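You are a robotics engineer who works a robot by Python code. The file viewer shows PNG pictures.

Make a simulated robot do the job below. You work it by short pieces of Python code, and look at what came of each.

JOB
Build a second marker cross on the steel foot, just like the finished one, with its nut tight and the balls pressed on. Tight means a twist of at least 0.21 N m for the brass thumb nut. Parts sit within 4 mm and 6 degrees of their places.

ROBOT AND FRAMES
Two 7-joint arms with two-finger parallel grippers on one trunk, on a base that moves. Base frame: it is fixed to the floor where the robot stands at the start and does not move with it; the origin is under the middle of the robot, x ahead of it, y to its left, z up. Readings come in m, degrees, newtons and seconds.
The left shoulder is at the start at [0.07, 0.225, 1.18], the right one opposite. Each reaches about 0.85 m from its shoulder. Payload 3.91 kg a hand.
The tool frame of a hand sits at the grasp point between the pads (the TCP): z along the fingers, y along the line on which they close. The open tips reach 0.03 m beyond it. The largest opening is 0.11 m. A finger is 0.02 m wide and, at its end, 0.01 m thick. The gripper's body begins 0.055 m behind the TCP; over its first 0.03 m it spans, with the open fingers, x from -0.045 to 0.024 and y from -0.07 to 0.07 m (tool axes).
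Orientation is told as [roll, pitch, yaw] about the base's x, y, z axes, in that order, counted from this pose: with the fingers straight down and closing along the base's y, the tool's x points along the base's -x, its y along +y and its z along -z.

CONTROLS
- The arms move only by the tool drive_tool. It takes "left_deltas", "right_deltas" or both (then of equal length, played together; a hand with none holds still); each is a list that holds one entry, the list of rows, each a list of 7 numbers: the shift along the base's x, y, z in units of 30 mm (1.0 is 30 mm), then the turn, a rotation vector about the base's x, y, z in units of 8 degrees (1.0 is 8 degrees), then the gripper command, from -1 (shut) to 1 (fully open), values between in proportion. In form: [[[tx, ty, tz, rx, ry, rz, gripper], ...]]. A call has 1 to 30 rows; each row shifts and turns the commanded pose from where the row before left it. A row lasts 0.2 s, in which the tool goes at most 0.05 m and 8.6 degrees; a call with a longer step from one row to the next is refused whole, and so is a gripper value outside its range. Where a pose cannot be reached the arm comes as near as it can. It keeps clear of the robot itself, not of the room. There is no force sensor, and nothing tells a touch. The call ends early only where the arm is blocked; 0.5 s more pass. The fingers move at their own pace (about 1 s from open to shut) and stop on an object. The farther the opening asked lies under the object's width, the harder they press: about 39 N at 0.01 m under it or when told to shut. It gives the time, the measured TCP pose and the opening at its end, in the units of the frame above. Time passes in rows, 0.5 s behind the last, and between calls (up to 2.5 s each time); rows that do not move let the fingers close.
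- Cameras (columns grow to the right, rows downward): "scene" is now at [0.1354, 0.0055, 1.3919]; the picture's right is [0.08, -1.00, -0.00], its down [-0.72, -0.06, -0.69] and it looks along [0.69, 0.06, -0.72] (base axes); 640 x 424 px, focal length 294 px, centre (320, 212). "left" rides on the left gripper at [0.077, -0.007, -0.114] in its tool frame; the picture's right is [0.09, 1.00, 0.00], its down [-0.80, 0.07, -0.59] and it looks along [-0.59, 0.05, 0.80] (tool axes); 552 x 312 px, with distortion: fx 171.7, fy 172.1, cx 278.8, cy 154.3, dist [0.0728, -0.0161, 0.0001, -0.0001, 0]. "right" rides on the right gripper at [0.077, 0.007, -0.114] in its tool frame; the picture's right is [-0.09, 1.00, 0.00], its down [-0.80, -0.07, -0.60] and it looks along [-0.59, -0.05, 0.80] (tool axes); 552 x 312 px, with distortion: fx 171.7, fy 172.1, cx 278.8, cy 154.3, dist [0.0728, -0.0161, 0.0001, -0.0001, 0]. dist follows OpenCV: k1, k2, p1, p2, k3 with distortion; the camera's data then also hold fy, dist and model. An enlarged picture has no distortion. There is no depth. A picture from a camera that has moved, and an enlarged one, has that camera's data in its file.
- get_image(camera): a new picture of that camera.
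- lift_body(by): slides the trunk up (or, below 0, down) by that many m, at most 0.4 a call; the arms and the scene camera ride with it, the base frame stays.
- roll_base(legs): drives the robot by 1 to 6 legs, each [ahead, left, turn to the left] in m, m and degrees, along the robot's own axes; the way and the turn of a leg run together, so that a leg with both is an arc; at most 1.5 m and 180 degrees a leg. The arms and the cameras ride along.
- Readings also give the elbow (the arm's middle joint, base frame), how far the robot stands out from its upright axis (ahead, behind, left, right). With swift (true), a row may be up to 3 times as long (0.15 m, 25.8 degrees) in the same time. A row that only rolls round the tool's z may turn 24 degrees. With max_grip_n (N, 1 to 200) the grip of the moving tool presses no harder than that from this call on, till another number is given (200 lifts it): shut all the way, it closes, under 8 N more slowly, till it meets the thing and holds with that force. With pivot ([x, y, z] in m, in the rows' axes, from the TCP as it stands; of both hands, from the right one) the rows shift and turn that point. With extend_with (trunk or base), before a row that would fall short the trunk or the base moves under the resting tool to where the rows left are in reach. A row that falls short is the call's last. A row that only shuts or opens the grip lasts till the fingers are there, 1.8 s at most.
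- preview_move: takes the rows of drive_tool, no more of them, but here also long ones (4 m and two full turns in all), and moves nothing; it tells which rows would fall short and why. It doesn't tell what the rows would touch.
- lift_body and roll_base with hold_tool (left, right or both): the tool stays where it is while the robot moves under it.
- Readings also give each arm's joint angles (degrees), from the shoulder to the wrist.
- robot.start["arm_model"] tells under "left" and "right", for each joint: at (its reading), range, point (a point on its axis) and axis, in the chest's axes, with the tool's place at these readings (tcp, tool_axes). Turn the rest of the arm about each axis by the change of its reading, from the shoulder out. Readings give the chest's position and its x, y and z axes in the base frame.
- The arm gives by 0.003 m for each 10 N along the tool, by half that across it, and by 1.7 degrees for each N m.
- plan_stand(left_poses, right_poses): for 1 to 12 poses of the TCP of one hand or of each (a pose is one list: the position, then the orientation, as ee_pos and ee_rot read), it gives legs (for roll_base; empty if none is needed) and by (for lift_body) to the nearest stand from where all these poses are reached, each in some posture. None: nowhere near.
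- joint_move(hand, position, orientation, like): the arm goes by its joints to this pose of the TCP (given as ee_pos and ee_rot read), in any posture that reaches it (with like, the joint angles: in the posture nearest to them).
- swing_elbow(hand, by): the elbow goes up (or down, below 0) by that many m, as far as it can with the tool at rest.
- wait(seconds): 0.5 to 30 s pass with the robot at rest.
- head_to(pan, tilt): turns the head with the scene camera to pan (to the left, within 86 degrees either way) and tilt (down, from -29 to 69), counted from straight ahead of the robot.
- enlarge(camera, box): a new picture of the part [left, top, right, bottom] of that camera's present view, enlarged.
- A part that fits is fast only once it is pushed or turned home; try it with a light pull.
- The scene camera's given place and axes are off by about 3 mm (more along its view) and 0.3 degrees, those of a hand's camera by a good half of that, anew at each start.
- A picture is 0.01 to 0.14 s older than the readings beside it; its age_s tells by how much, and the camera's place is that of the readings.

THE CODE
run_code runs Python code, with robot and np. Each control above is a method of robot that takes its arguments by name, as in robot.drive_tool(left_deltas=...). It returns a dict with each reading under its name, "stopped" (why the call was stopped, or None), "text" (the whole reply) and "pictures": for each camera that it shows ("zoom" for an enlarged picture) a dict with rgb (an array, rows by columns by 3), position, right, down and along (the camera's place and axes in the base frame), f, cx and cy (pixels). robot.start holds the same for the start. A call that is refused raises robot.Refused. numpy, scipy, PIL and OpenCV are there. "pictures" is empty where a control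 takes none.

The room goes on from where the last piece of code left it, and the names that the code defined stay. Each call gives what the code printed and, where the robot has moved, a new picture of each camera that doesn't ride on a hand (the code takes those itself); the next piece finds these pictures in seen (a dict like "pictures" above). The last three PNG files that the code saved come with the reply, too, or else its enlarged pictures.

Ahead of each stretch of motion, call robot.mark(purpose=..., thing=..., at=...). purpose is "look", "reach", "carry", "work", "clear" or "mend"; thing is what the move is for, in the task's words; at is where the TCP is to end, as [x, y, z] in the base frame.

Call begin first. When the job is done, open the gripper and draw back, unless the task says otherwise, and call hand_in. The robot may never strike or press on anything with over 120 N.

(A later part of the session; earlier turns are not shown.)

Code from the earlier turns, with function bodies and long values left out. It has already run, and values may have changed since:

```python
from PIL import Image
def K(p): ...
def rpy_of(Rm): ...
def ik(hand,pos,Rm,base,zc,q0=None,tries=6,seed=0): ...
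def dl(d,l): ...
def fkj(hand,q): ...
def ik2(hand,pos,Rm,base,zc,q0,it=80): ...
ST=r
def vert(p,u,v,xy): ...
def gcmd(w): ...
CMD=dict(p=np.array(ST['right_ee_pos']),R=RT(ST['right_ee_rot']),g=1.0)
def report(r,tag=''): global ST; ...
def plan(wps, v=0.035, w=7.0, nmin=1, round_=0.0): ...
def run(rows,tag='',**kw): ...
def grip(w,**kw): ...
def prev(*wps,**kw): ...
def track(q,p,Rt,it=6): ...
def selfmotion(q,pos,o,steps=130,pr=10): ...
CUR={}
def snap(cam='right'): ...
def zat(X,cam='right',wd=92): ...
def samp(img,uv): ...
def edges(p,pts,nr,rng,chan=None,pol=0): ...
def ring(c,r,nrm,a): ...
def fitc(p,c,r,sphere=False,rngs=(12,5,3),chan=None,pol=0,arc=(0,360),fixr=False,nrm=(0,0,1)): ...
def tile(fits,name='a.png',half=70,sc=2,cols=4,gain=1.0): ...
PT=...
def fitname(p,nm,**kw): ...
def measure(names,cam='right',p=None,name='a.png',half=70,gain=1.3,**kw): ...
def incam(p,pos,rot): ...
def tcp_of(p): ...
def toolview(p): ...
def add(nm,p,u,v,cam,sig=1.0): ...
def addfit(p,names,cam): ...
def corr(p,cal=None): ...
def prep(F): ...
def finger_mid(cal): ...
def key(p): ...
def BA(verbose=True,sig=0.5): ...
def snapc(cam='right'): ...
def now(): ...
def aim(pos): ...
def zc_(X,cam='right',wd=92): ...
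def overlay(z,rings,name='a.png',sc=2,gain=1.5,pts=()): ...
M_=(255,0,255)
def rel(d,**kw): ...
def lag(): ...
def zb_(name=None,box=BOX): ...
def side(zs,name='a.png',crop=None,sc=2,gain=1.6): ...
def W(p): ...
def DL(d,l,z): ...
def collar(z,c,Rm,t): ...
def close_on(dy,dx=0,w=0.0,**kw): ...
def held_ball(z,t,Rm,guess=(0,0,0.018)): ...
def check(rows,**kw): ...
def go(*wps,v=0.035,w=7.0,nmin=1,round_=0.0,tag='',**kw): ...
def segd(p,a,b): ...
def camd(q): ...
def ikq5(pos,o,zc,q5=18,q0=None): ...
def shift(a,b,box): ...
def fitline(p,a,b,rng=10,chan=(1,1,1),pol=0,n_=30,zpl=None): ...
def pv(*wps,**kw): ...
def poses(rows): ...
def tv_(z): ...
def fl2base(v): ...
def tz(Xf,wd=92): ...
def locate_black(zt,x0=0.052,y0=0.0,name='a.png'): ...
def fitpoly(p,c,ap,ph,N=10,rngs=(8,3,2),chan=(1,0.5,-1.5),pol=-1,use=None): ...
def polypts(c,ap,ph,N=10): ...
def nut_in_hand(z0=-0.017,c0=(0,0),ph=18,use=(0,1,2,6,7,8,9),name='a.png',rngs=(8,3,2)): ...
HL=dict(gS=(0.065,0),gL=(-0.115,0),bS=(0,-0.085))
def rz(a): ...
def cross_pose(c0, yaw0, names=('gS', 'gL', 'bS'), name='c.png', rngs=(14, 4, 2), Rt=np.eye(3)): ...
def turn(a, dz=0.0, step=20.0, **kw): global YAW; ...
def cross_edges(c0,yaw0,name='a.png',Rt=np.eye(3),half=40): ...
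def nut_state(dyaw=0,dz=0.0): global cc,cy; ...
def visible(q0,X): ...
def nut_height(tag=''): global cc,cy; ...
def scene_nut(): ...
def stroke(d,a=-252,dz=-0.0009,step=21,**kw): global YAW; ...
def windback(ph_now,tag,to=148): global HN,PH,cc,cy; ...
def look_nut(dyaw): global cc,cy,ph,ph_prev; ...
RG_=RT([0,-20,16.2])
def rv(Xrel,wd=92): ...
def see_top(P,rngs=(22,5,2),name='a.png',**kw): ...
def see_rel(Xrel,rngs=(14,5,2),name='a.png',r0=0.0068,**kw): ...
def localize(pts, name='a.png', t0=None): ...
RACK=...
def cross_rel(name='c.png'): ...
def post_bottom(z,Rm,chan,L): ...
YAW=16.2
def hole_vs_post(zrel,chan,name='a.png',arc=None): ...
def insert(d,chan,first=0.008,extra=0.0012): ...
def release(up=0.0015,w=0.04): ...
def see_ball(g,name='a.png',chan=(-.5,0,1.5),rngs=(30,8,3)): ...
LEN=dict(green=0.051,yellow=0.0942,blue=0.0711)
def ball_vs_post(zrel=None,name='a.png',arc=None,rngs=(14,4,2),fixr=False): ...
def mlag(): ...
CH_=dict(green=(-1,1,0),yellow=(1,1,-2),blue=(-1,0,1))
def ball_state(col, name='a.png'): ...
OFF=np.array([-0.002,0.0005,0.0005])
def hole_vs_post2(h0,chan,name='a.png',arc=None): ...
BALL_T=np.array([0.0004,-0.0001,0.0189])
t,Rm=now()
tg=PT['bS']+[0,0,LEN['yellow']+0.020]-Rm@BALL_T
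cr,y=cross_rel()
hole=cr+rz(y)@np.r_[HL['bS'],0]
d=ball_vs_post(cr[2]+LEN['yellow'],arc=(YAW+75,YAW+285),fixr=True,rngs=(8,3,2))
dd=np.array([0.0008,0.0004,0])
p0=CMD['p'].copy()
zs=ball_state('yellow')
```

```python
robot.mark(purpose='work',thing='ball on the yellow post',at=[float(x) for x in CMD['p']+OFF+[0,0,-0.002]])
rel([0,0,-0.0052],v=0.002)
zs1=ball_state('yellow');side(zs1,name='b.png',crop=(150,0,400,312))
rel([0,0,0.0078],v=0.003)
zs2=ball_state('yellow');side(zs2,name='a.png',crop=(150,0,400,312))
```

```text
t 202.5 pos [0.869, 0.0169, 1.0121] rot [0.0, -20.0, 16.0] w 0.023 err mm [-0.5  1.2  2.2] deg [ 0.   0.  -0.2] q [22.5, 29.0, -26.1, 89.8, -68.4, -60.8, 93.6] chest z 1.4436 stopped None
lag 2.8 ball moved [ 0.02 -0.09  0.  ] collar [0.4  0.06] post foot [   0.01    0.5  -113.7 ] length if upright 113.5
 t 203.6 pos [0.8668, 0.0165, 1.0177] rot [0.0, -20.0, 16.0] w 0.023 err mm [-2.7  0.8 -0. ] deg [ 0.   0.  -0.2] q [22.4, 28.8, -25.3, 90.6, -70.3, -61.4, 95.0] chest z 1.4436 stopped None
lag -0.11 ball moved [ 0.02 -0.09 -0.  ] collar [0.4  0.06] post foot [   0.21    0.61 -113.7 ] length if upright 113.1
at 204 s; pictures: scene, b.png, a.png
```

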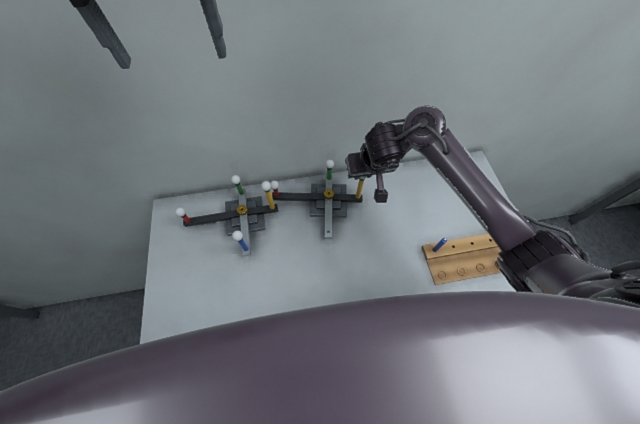

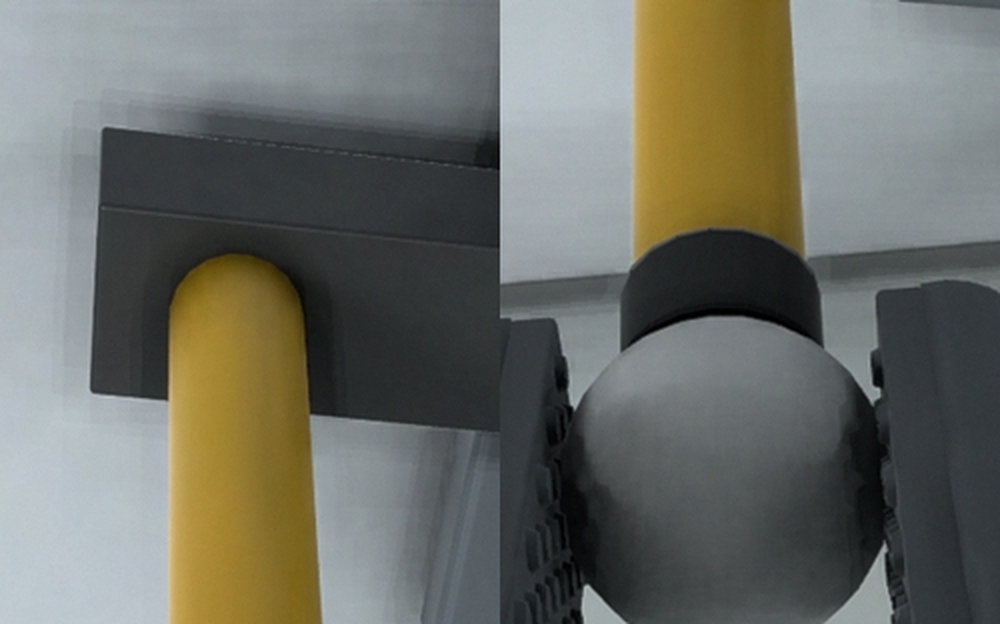

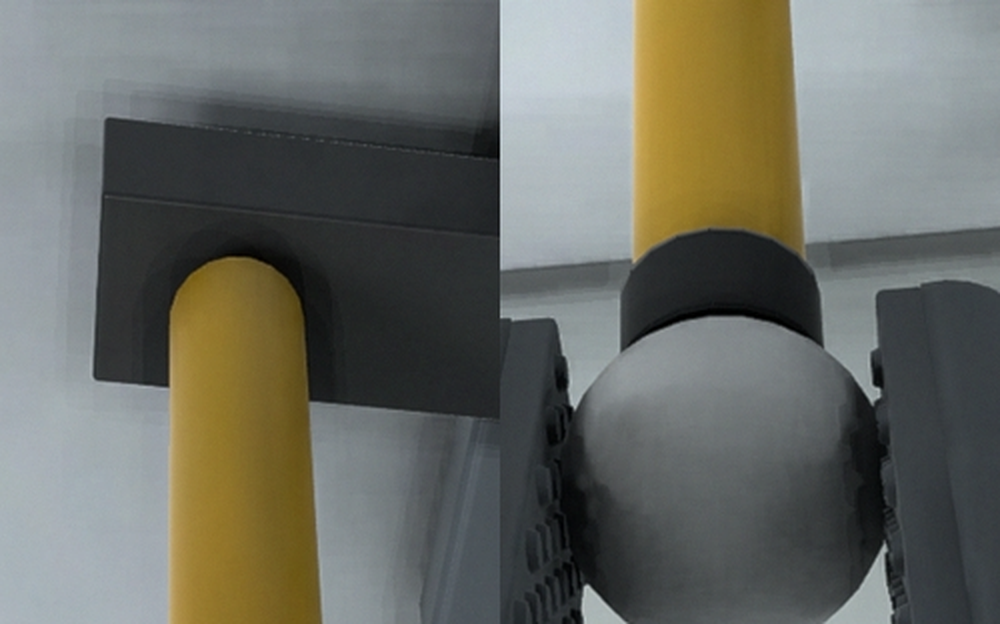

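```python
rel([0,0,-0.0048],v=0.003)
zs3=ball_state('yellow');side(zs3,name='c.png',crop=(150,0,400,312))
p0=CMD['p'].copy()
robot.mark(purpose='clear',thing='ball on the yellow post',at=[float(x) for x in p0+OFF+[-0.04,-0.012,0.02]])
grip(0.042)
tg=PT['blue']-(RG_@np.array([0,0,0.015])+[0,0,0.015]);print(tg)
go((p0+[-0.018,-0.005,0.016],),(p0+[-0.042,-0.012,0.02],),v=0.022)
```

```text
t 205.0 pos [0.8661, 0.0164, 1.0126] rot [0.1, -20.2, 16.1] w 0.023 err mm [-3.4  0.7 -0.3] deg [ 0.15 -0.17 -0.07] q [22.2, 29.0, -25.9, 90.3, -68.6, -61.0, 93.9] chest z 1.4437 stopped None
lag -0.04 ball moved [ 0.02 -0.08  0.  ] collar [0.41 0.08] post foot [   0.39    0.72 -113.7 ] length if upright 112.75
grip t 206.3 pos [0.8663, 0.017, 1.012] rot [0.1, -20.2, 16.1] w 0.0421 err mm [-3.2  1.3 -0.9] deg [ 0.15 -0.17 -0.07] q [22.2, 29.1, -26.1, 90.3, -68.2, -60.9, 93.7] chest z 1.4436 stopped None
[ 0.7306 -0.2031  0.9362]
 t 207.5 pos [0.8246, 0.0044, 1.0324] rot [0.1, -20.2, 16.1] w 0.0421 err mm [-2.9  0.7 -0.5] deg [ 0.15 -0.17 -0.07] q [17.3, 30.6, -22.3, 100.7, -80.1, -62.8, 105.7] chest z 1.4431 stopped None
at 208 s; pictures: scene, c.png
```

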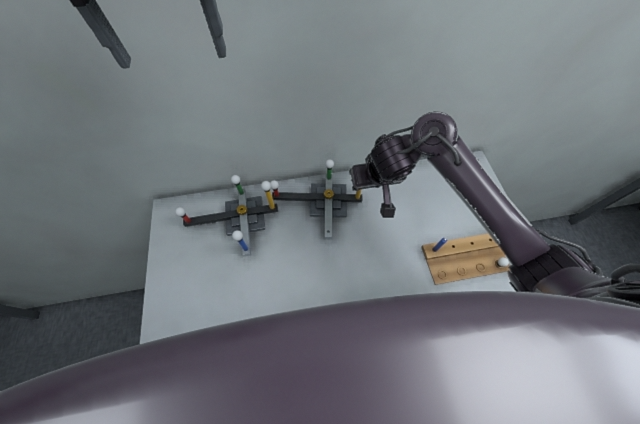

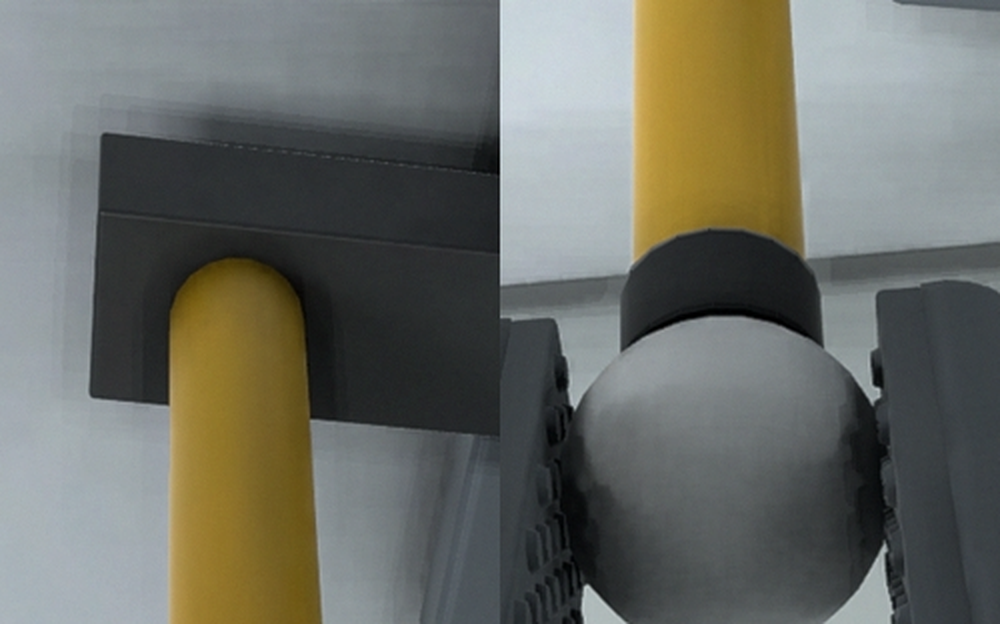

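```python
robot.mark(purpose='reach',thing='blue post',at=[float(x) for x in tg])
go((W(tg+[0,0,0.05]),None,0.034),(W(tg+[0,0,0.02]),None,0.034),v=0.032,round_=0.015)
tl=localize({k:RACK[k] for k in ['blue','redhole','greenhole','ball3']},name='b.png')
top=see_rel(PT['blue']-tl)
r=CUR['right'];Image.fromarray(r['rgb']).resize((1104,624),Image.LANCZOS).save('c.png')
```

```text
t 209.9 pos [0.731, -0.2038, 0.9547] rot [0.2, -19.9, 15.8] w 0.0339 err mm [-1.6 -0.2 -1. ] deg [ 0.15  0.15 -0.33] q [-37.2, 60.3, 1.8, 112.4, -36.8, -34.2, 78.1] chest z 1.4416 stopped None
tcp [ 730.63 -201.71  955.89] [('blue', np.float64(6.96), 0.05, 0.37), ('redhole', np.float64(4.62), 0.01, 0.19), ('greenhole', np.float64(4.6), 0.0, 0.41), ('ball3', np.float64(12.48), 0.03, 0.2)]
rel [ 0.0054 -0.     -0.0188] r 6.96 mad 0.04 in tool [ 0.0015 -0.0015  0.0194]
at 210 s; pictures: scene, b.png, a.png, c.png
```

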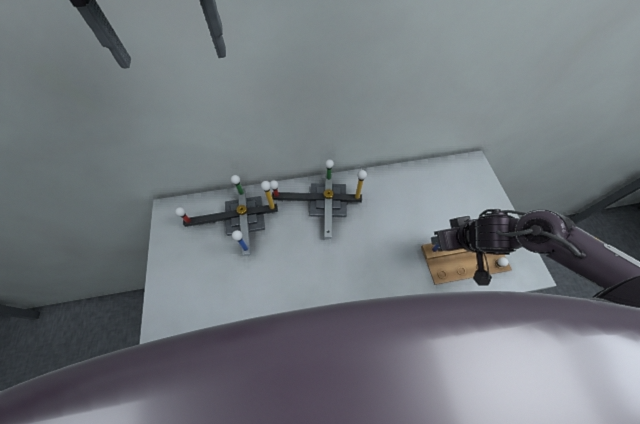

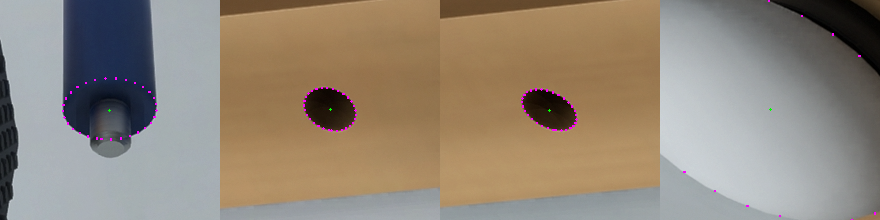

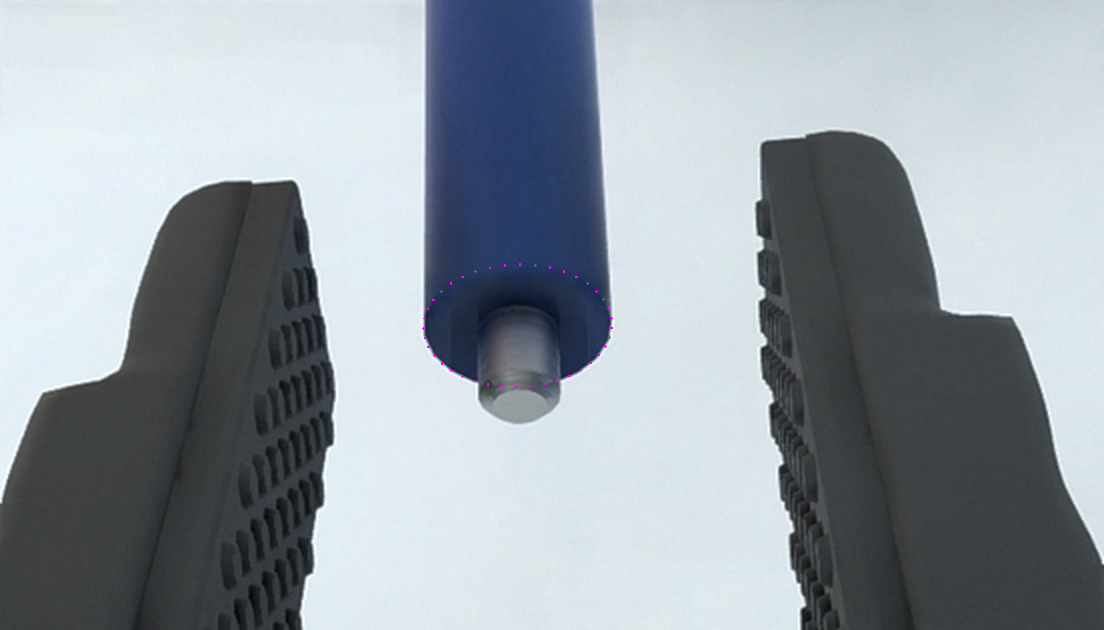

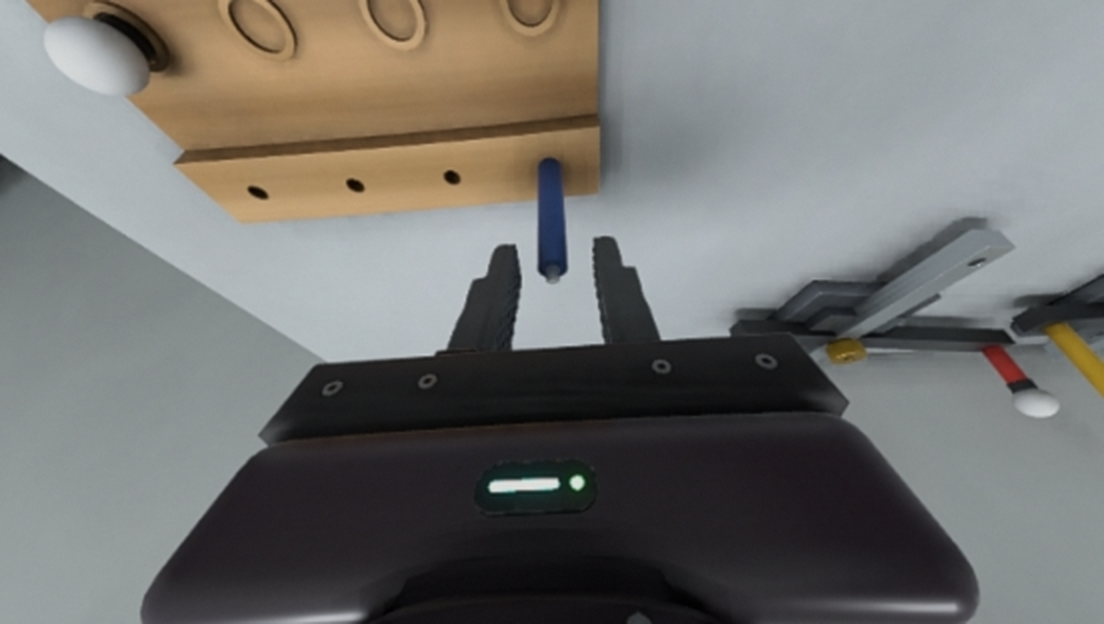

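```python
sh=top-np.array([0.0047,0.0012,-0.0005]);sh[1]*=0.8
rel(sh,v=0.009)
tl=localize({k:RACK[k] for k in ['blue','redhole','greenhole','ball3']},name='b.png',t0=tl+sh)
top=see_rel(PT['blue']-tl);t,Rm=now();dy=(Rm.T@top)[1]+0.0002;print('dy',dy)
if abs(dy)<0.002:
    close_on(dy)
    tl=localize({k:RACK[k] for k in ['blue','redhole','greenhole','ball3']},name='b.png',t0=tl)
    top=see_rel(PT['blue']-tl,rngs=(8,4,2));t,Rm=now()
    g=top-[0,0,LEN['blue']];z=rv(g);F=fitc(z,g,0.007,chan=CH_['blue'],pol=-1,rngs=(12,4,2),arc=(YAW+110,YAW+250),fixr=True)
    overlay(z,[(F['c'],0.007,M_)],gain=1.5,name='c.png');print('bottom',F['c'],F['mad'])
    TOP_T=Rm.T@top;BOT_T=Rm.T@F['c']
```

```text
t 211.0 pos [0.7305, -0.2053, 0.9363] rot [0.2, -19.9, 15.9] w 0.0339 err mm [-2.8 -0.8 -1.1] deg [ 0.15  0.15 -0.23] q [-35.2, 58.6, -1.5, 109.4, -34.1, -33.8, 74.6] chest z 1.4415 stopped None
tcp [ 729.47 -203.43  937.39] [('blue', np.float64(6.95), 0.06, 0.38), ('redhole', np.float64(4.6), 0.0, 0.19), ('greenhole', np.float64(4.59), 0.0, 0.42), ('ball3', np.float64(12.44), 0.02, 0.19)]
rel [ 0.0068  0.0018 -0.0003] r 6.86 mad 0.05 in tool [-0.0065 -0.0002  0.0027]
dy 4.6615011480934516e-05
close t 211.8 pos [0.7308, -0.2049, 0.9363] rot [0.3, -19.8, 15.8] w 0.0127 err mm [-2.5 -0.4 -1.1] deg [ 0.22  0.27 -0.3 ] q [-35.0, 58.6, -1.6, 109.3, -34.3, -33.8, 74.7] chest z 1.4415 stopped None
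tcp [ 729.93 -203.21  937.11] [('blue', np.float64(6.71), 0.07, 0.44), ('redhole', np.float64(4.61), 0.0, 0.21), ('greenhole', np.float64(4.59), 0.01, 0.44), ('ball3', np.float64(12.45), 0.02, 0.17)]
rel [ 0.0063  0.0016 -0.    ] r 6.7 mad 0.09 in tool [-0.0061 -0.0002  0.0022]
bottom [ 0.006   0.0016 -0.0711] 0.0013497401901036987
at 212 s; pictures: scene, b.png, a.png, c.png
```

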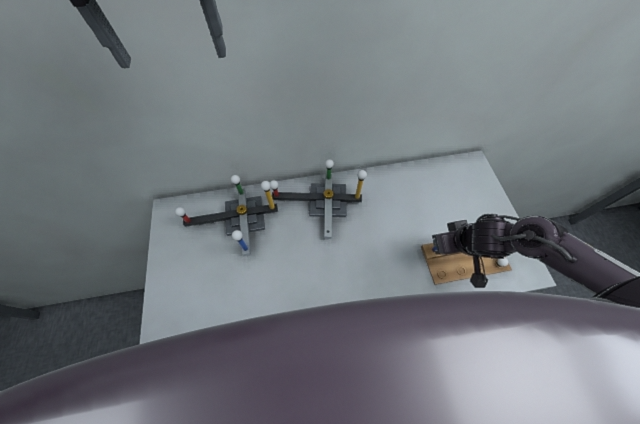

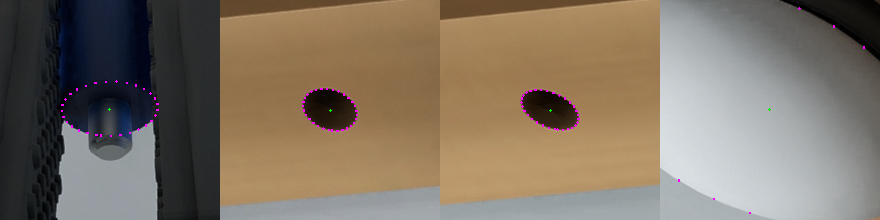

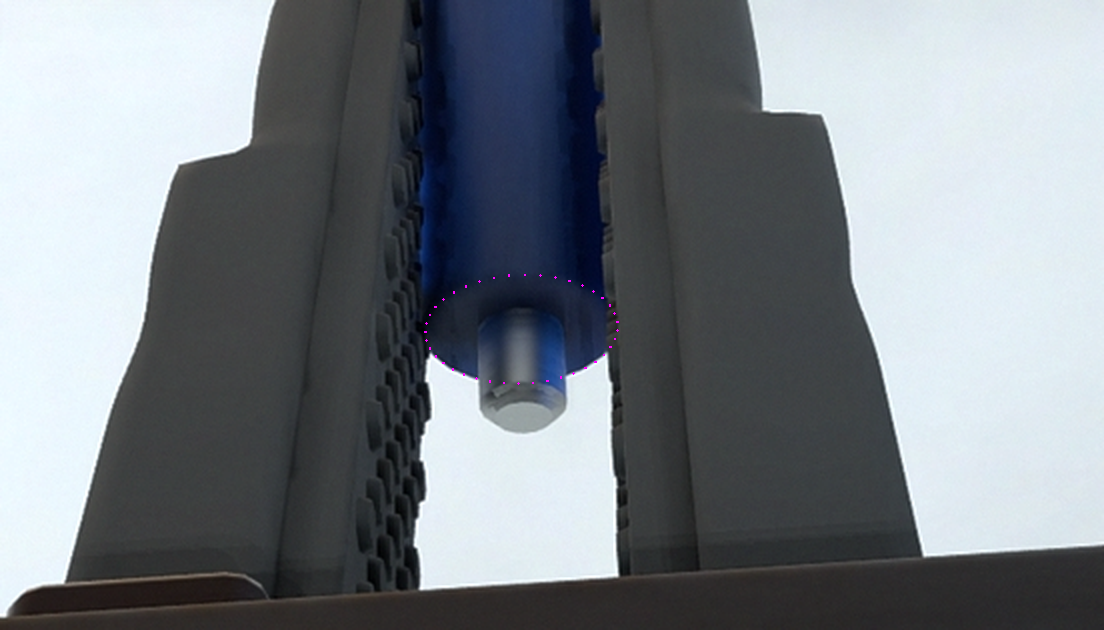

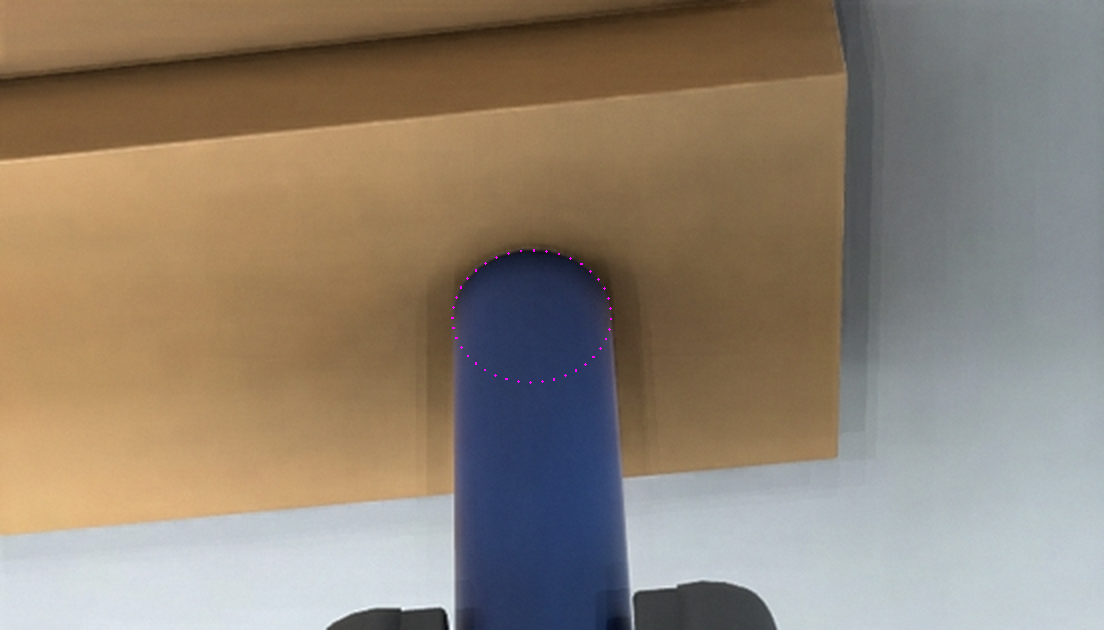

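```python
t,Rm=now()
tg=PT['gL']-Rm@BOT_T;print(tg)
robot.mark(purpose='carry',thing='blue post',at=[float(x) for x in tg])
p0=CMD['p'].copy()
go((p0+[0,0,0.008],),(p0+[0,0,0.045],),(W(tg+[0,-0.002,0.030]),),(W(tg+[0,-0.002,0.027]),),v=0.032,round_=0.012)
r=snap('right');Image.fromarray(r['rgb']).resize((1104,624),Image.LANCZOS).save('b.png')
cr,y=cross_rel();print(cr,y)
hole=cr+rz(y)@np.r_[HL['gL'],0];print('hole rel',hole,'post bottom rel',now()[1]@BOT_T)
d=hole_vs_post2(hole,CH_['blue'],arc=(YAW+50,YAW+310))
```

```text
[0.7459 0.0939 0.9526]
 t 214.9 pos [0.7453, 0.0901, 0.9791] rot [0.2, -19.8, 15.9] w 0.0127 err mm [-2.6 -1.3 -0. ] deg [ 0.13  0.24 -0.23] q [7.9, 23.3, -35.3, 103.0, -47.0, -74.5, 86.1] chest z 1.4419 stopped None
cross [  79.99  -21.83 -133.4 ] yaw 4.21 n 78 mad px 0.29
[ 0.1218  0.012  -0.0984] 4.208218394023505
hole rel [ 0.0072  0.0036 -0.0984] post bottom rel [ 0.006   0.0015 -0.0711]
hole minus post mm [  1.34   1.61 -27.26] 0.05 0.05 post moved [-0.06  0.18  0.  ]
at 215 s; pictures: scene, b.png, c.png, a.png
```

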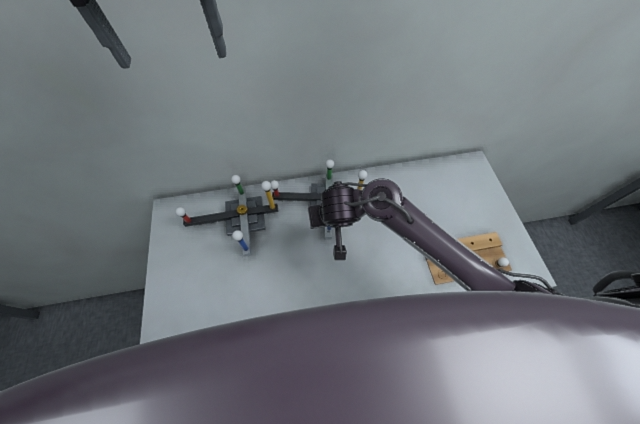

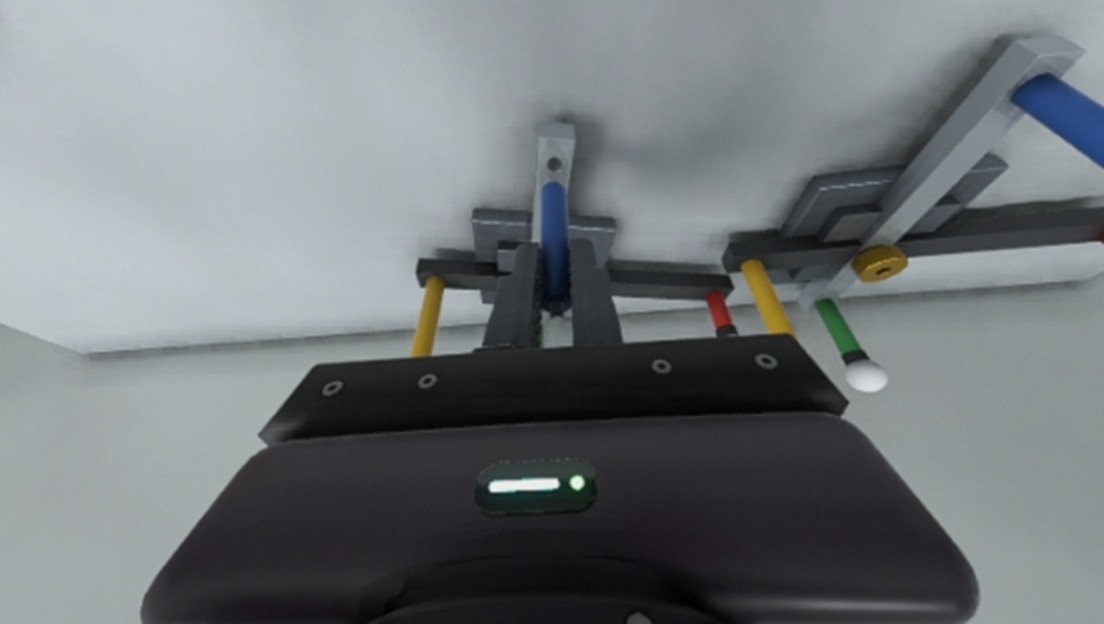

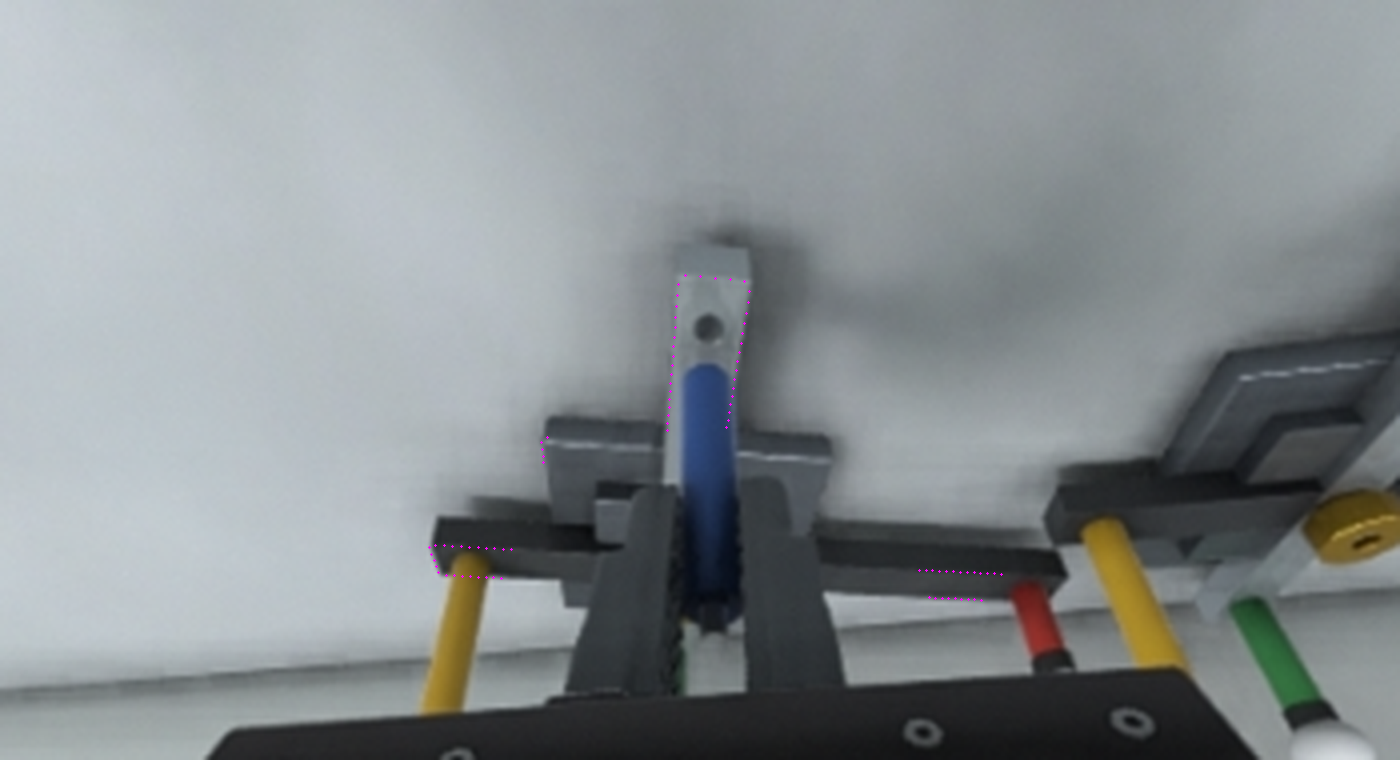

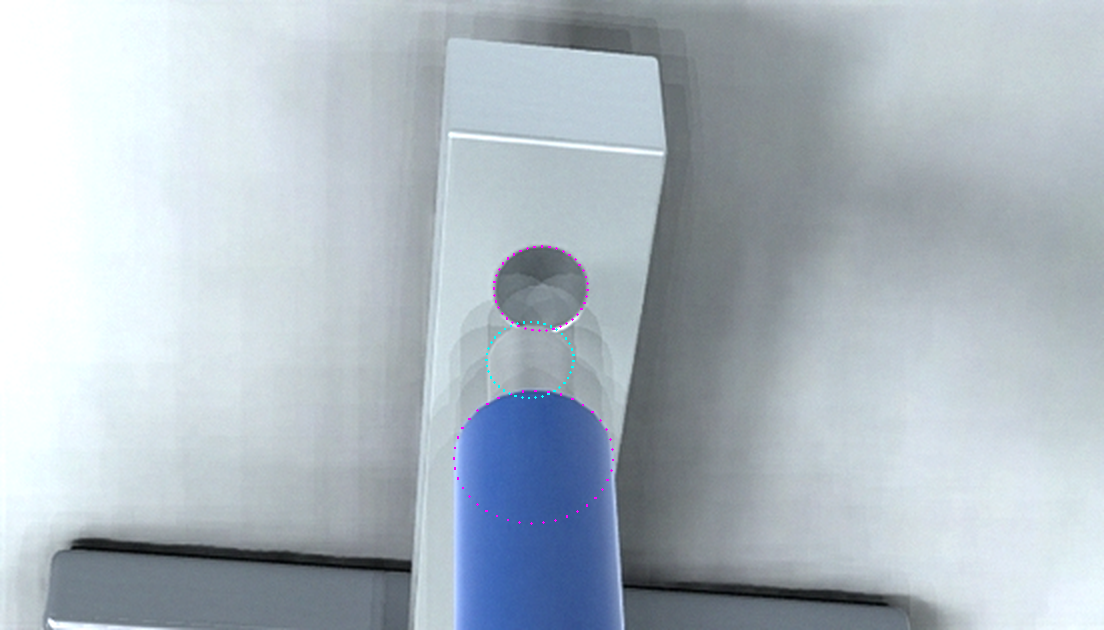

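```python
rel([d[0]-0.0001,d[1],-0.0095],v=0.008)
cr,y=cross_rel();hole=cr+rz(y)@np.r_[HL['gL'],0];t,Rm=now();print('hole rel',hole,'post bottom rel',Rm@BOT_T,'z by reading',0.8815-t[2],0.8815-ST['right_ee_pos'][2])
d=hole_vs_post2(hole,CH_['blue'],arc=(YAW+85,YAW+275))
```

```text
t 215.8 pos [0.7483, 0.0937, 0.9692] rot [0.2, -19.8, 15.8] w 0.0127 err mm [-0.9  0.7 -0.4] deg [ 0.13  0.24 -0.33] q [9.5, 24.3, -38.3, 101.2, -44.0, -72.8, 85.7] chest z 1.4419 stopped None
cross [  80.98  -23.79 -123.69] yaw 4.24 n 73 mad px 0.27
hole rel [ 0.0054  0.0008 -0.089 ] post bottom rel [ 0.006   0.0015 -0.0711] z by reading -0.08859813673707506 -0.0877
hole minus post mm [ -0.53  -1.12 -17.85] 0.06 0.05 post moved [-0.07  0.2   0.  ]
at 216 s; pictures: scene, c.png, a.png
```

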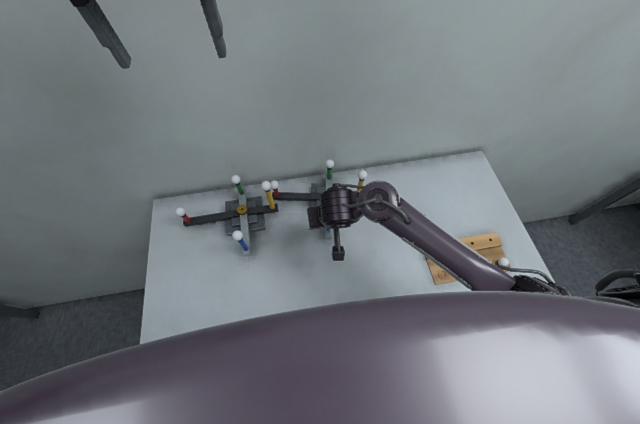

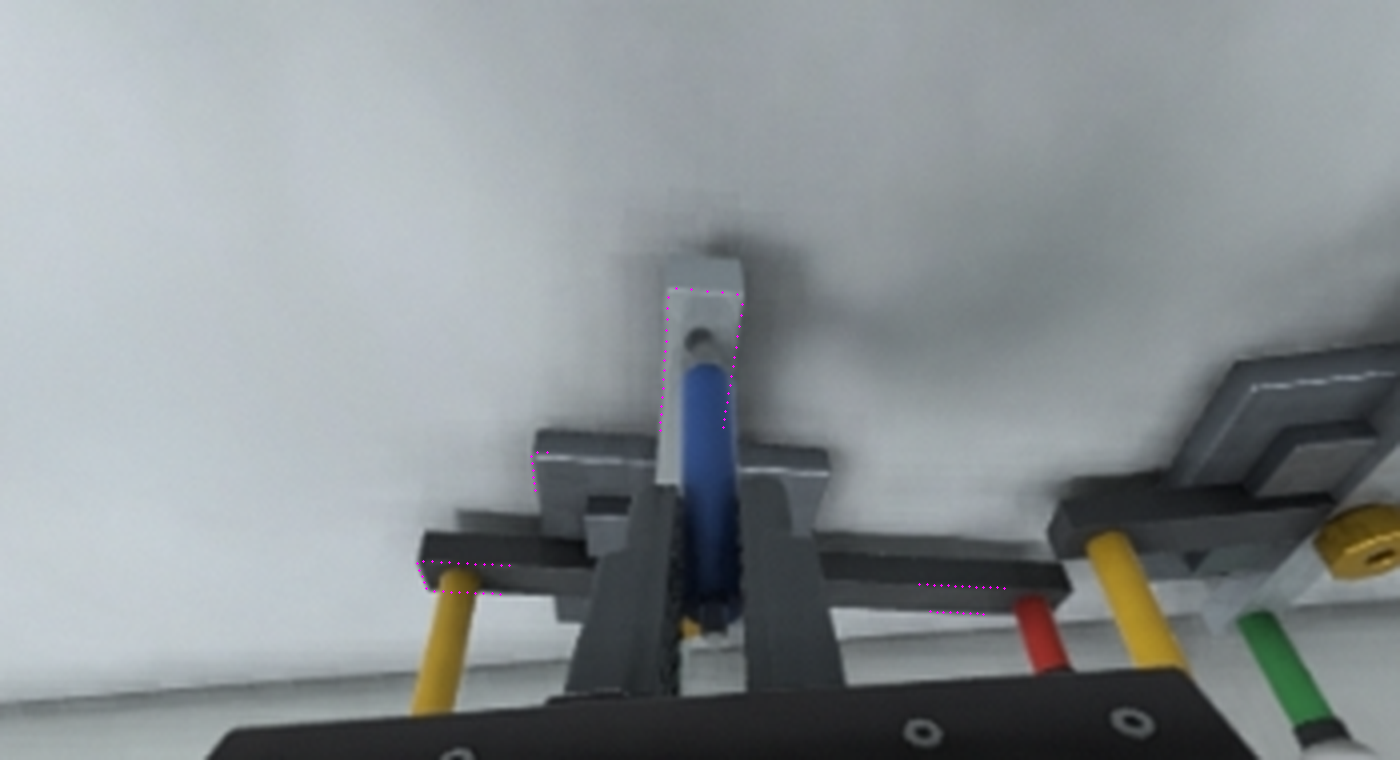

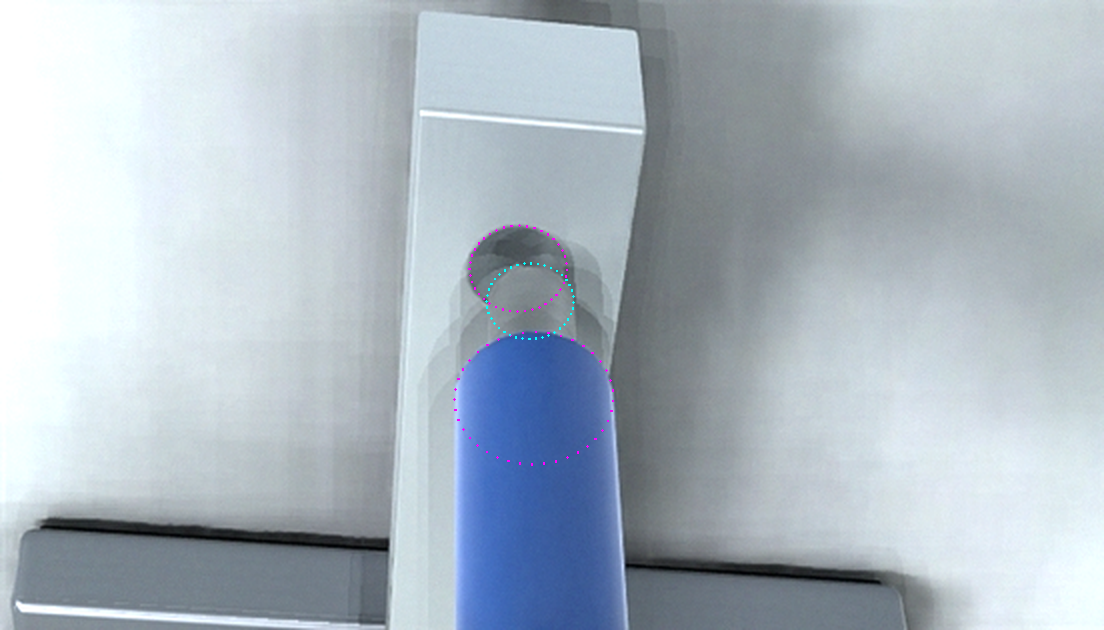

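```python
ok=insert(d*np.array([0.9,0.8,1]),CH_['blue'],first=0.0068,extra=0.0005);print(ok)
cr,y=cross_rel();print(cr,y, 'shoulder gap mm',((now()[1]@BOT_T)[2]-cr[2])*1000)
```

```text
t 216.8 pos [0.746, 0.0927, 0.9612] rot [0.2, -19.8, 15.9] w 0.0127 err mm [-2.7  0.6 -1.6] deg [ 0.13  0.24 -0.23] q [10.0, 25.4, -40.2, 100.6, -42.0, -71.5, 85.6] chest z 1.4419 stopped None
lag 0.012842820858782744 -1.237626712848272
post moved [-0.08  0.18  0.  ]
 t 218.0 pos [0.7463, 0.0927, 0.9525] rot [0.1, -19.8, 15.9] w 0.0127 err mm [-2.4  0.6  1.2] deg [ 0.04  0.22 -0.27] q [12.1, 26.6, -43.5, 98.9, -40.8, -69.7, 87.2] chest z 1.4426 stopped None
lag at seat 1.3467443174652316
post moved [0.07 0.2  0.  ]
True
cross [  88.38  -23.62 -109.39] yaw 4.15 n 71 mad px 0.24
[ 0.122   0.0099 -0.0731] 4.145015261718567 shoulder gap mm 1.9795013628687574
at 218 s; pictures: scene, b.png, a.png, c.png
```

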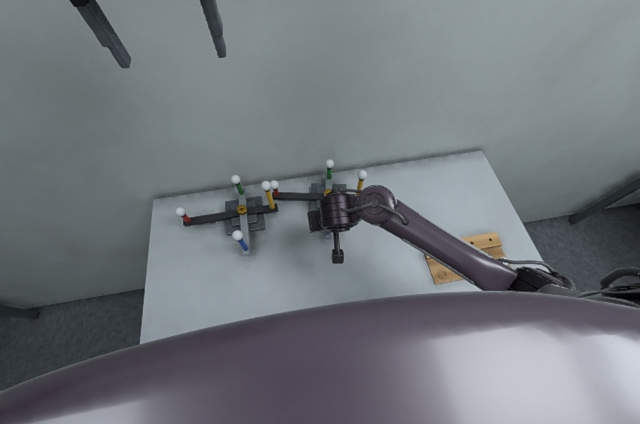

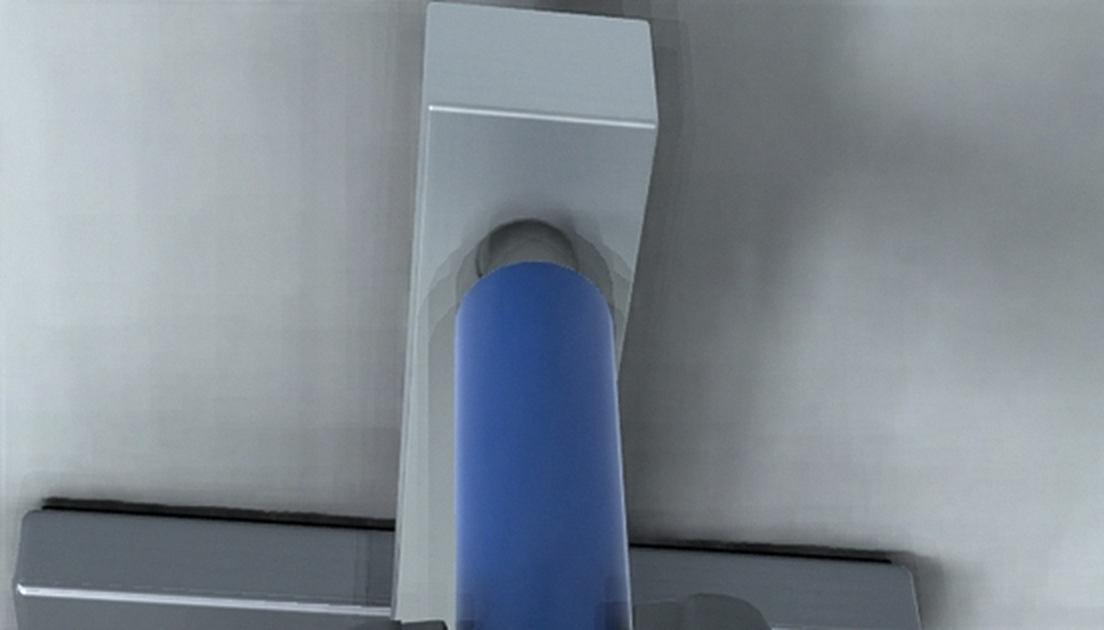

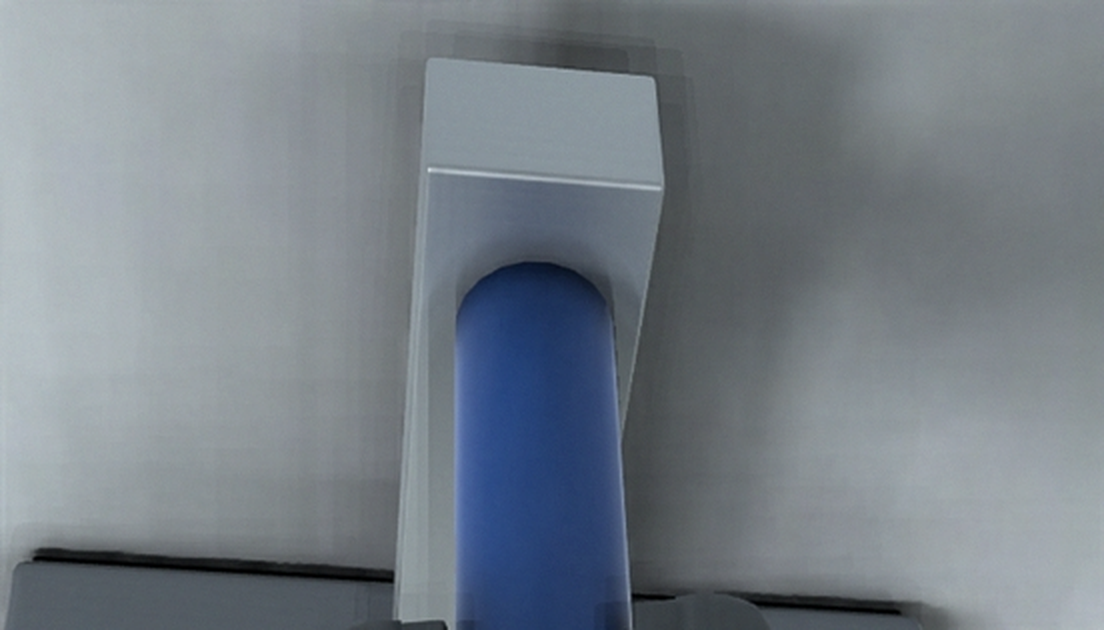

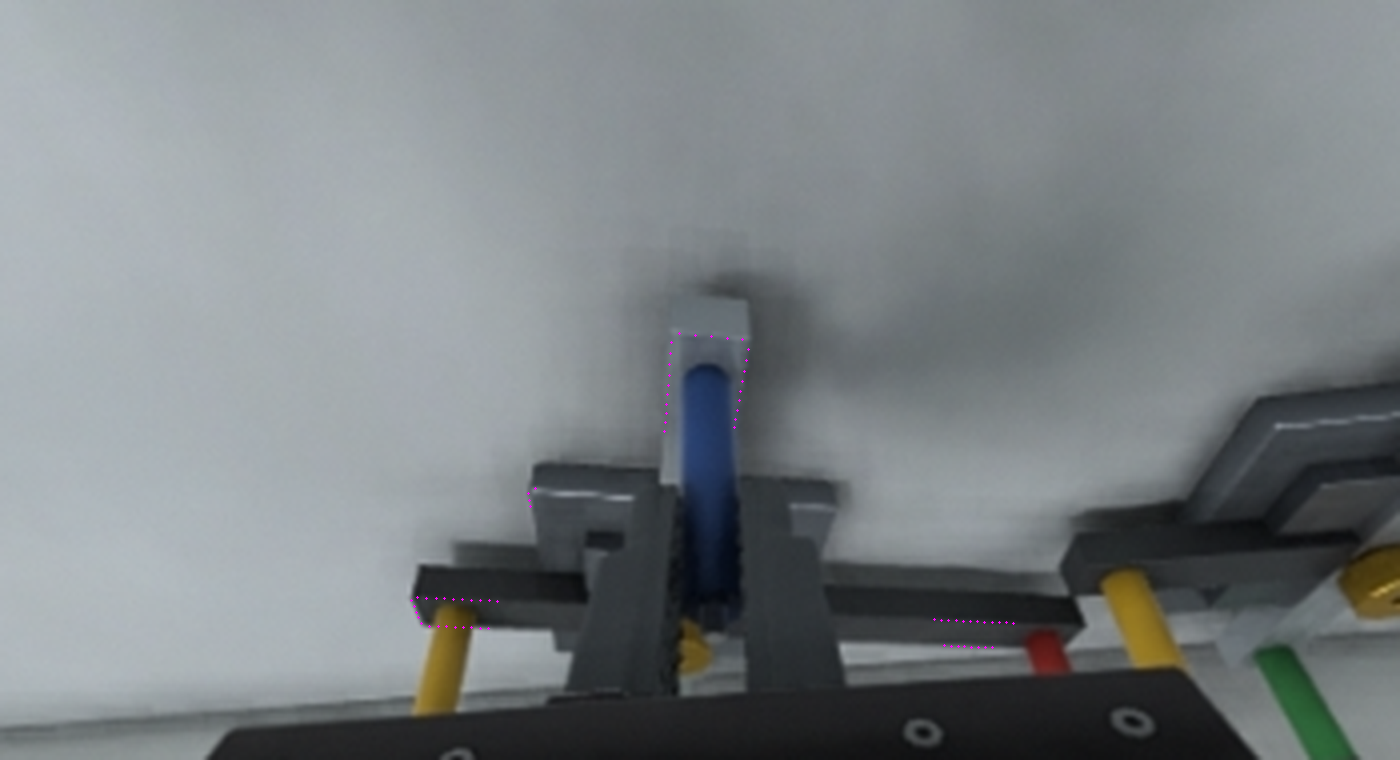

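```python
p0=CMD['p'].copy()
robot.mark(purpose='clear',thing='blue post',at=[float(x) for x in p0+OFF+[-0.03,-0.008,0.03]])
release(up=0.0015,w=0.04)
tg=PT['ball3']-RG_@np.array([0,0,0.018]);print(tg)
robot.mark(purpose='reach',thing='ball for the blue post',at=[float(x) for x in tg])
go((p0+[-0.038,-0.011,0.032],),(W(tg+[0,0.015,0.055]),),(W(tg+[0,0,0.035]),),(W(tg+[0,0,0.02]),),v=0.033,round_=0.012)
go((W(tg+[0,0,0.0015]),),v=0.008)
cb=see_ball(now()[1]@np.array([0,0,0.018]))
r=CUR['right'];Image.fromarray(r['rgb']).resize((1104,624),Image.LANCZOS).save('b.png')
```

```text
release t 219.5 pos [0.7465, 0.0928, 0.9523] rot [0.2, -19.8, 15.9] w 0.0395 err mm [-2.2  0.7 -0.5] deg [ 0.13  0.24 -0.23] q [12.0, 26.7, -43.5, 99.0, -40.7, -69.6, 87.1] chest z 1.4422 stopped None
[ 0.7107 -0.3804  0.8901]
 t 224.2 pos [0.7094, -0.38, 0.9077] rot [0.2, -19.8, 15.9] w 0.0395 err mm [-3.3  0.9 -1.9] deg [ 0.13  0.24 -0.23] q [-44.1, 90.9, -25.7, 92.1, -0.3, -1.7, 90.8] chest z 1.4424 stopped None
 t 225.3 pos [0.7094, -0.3791, 0.8888] rot [0.2, -19.8, 15.9] w 0.0395 err mm [-3.3  1.8 -2.3] deg [ 0.13  0.24 -0.23] q [-40.3, 83.3, -23.9, 88.4, -5.7, -1.7, 84.0] chest z 1.4424 stopped None
ball rel [ 0.0071 -0.0006 -0.016 ] r 12.44 mad 0.04 scaled [ 0.0077 -0.0005 -0.0165] in tool [-0.0013 -0.0025  0.018 ]
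at 225 s; pictures: scene, a.png, b.png
```

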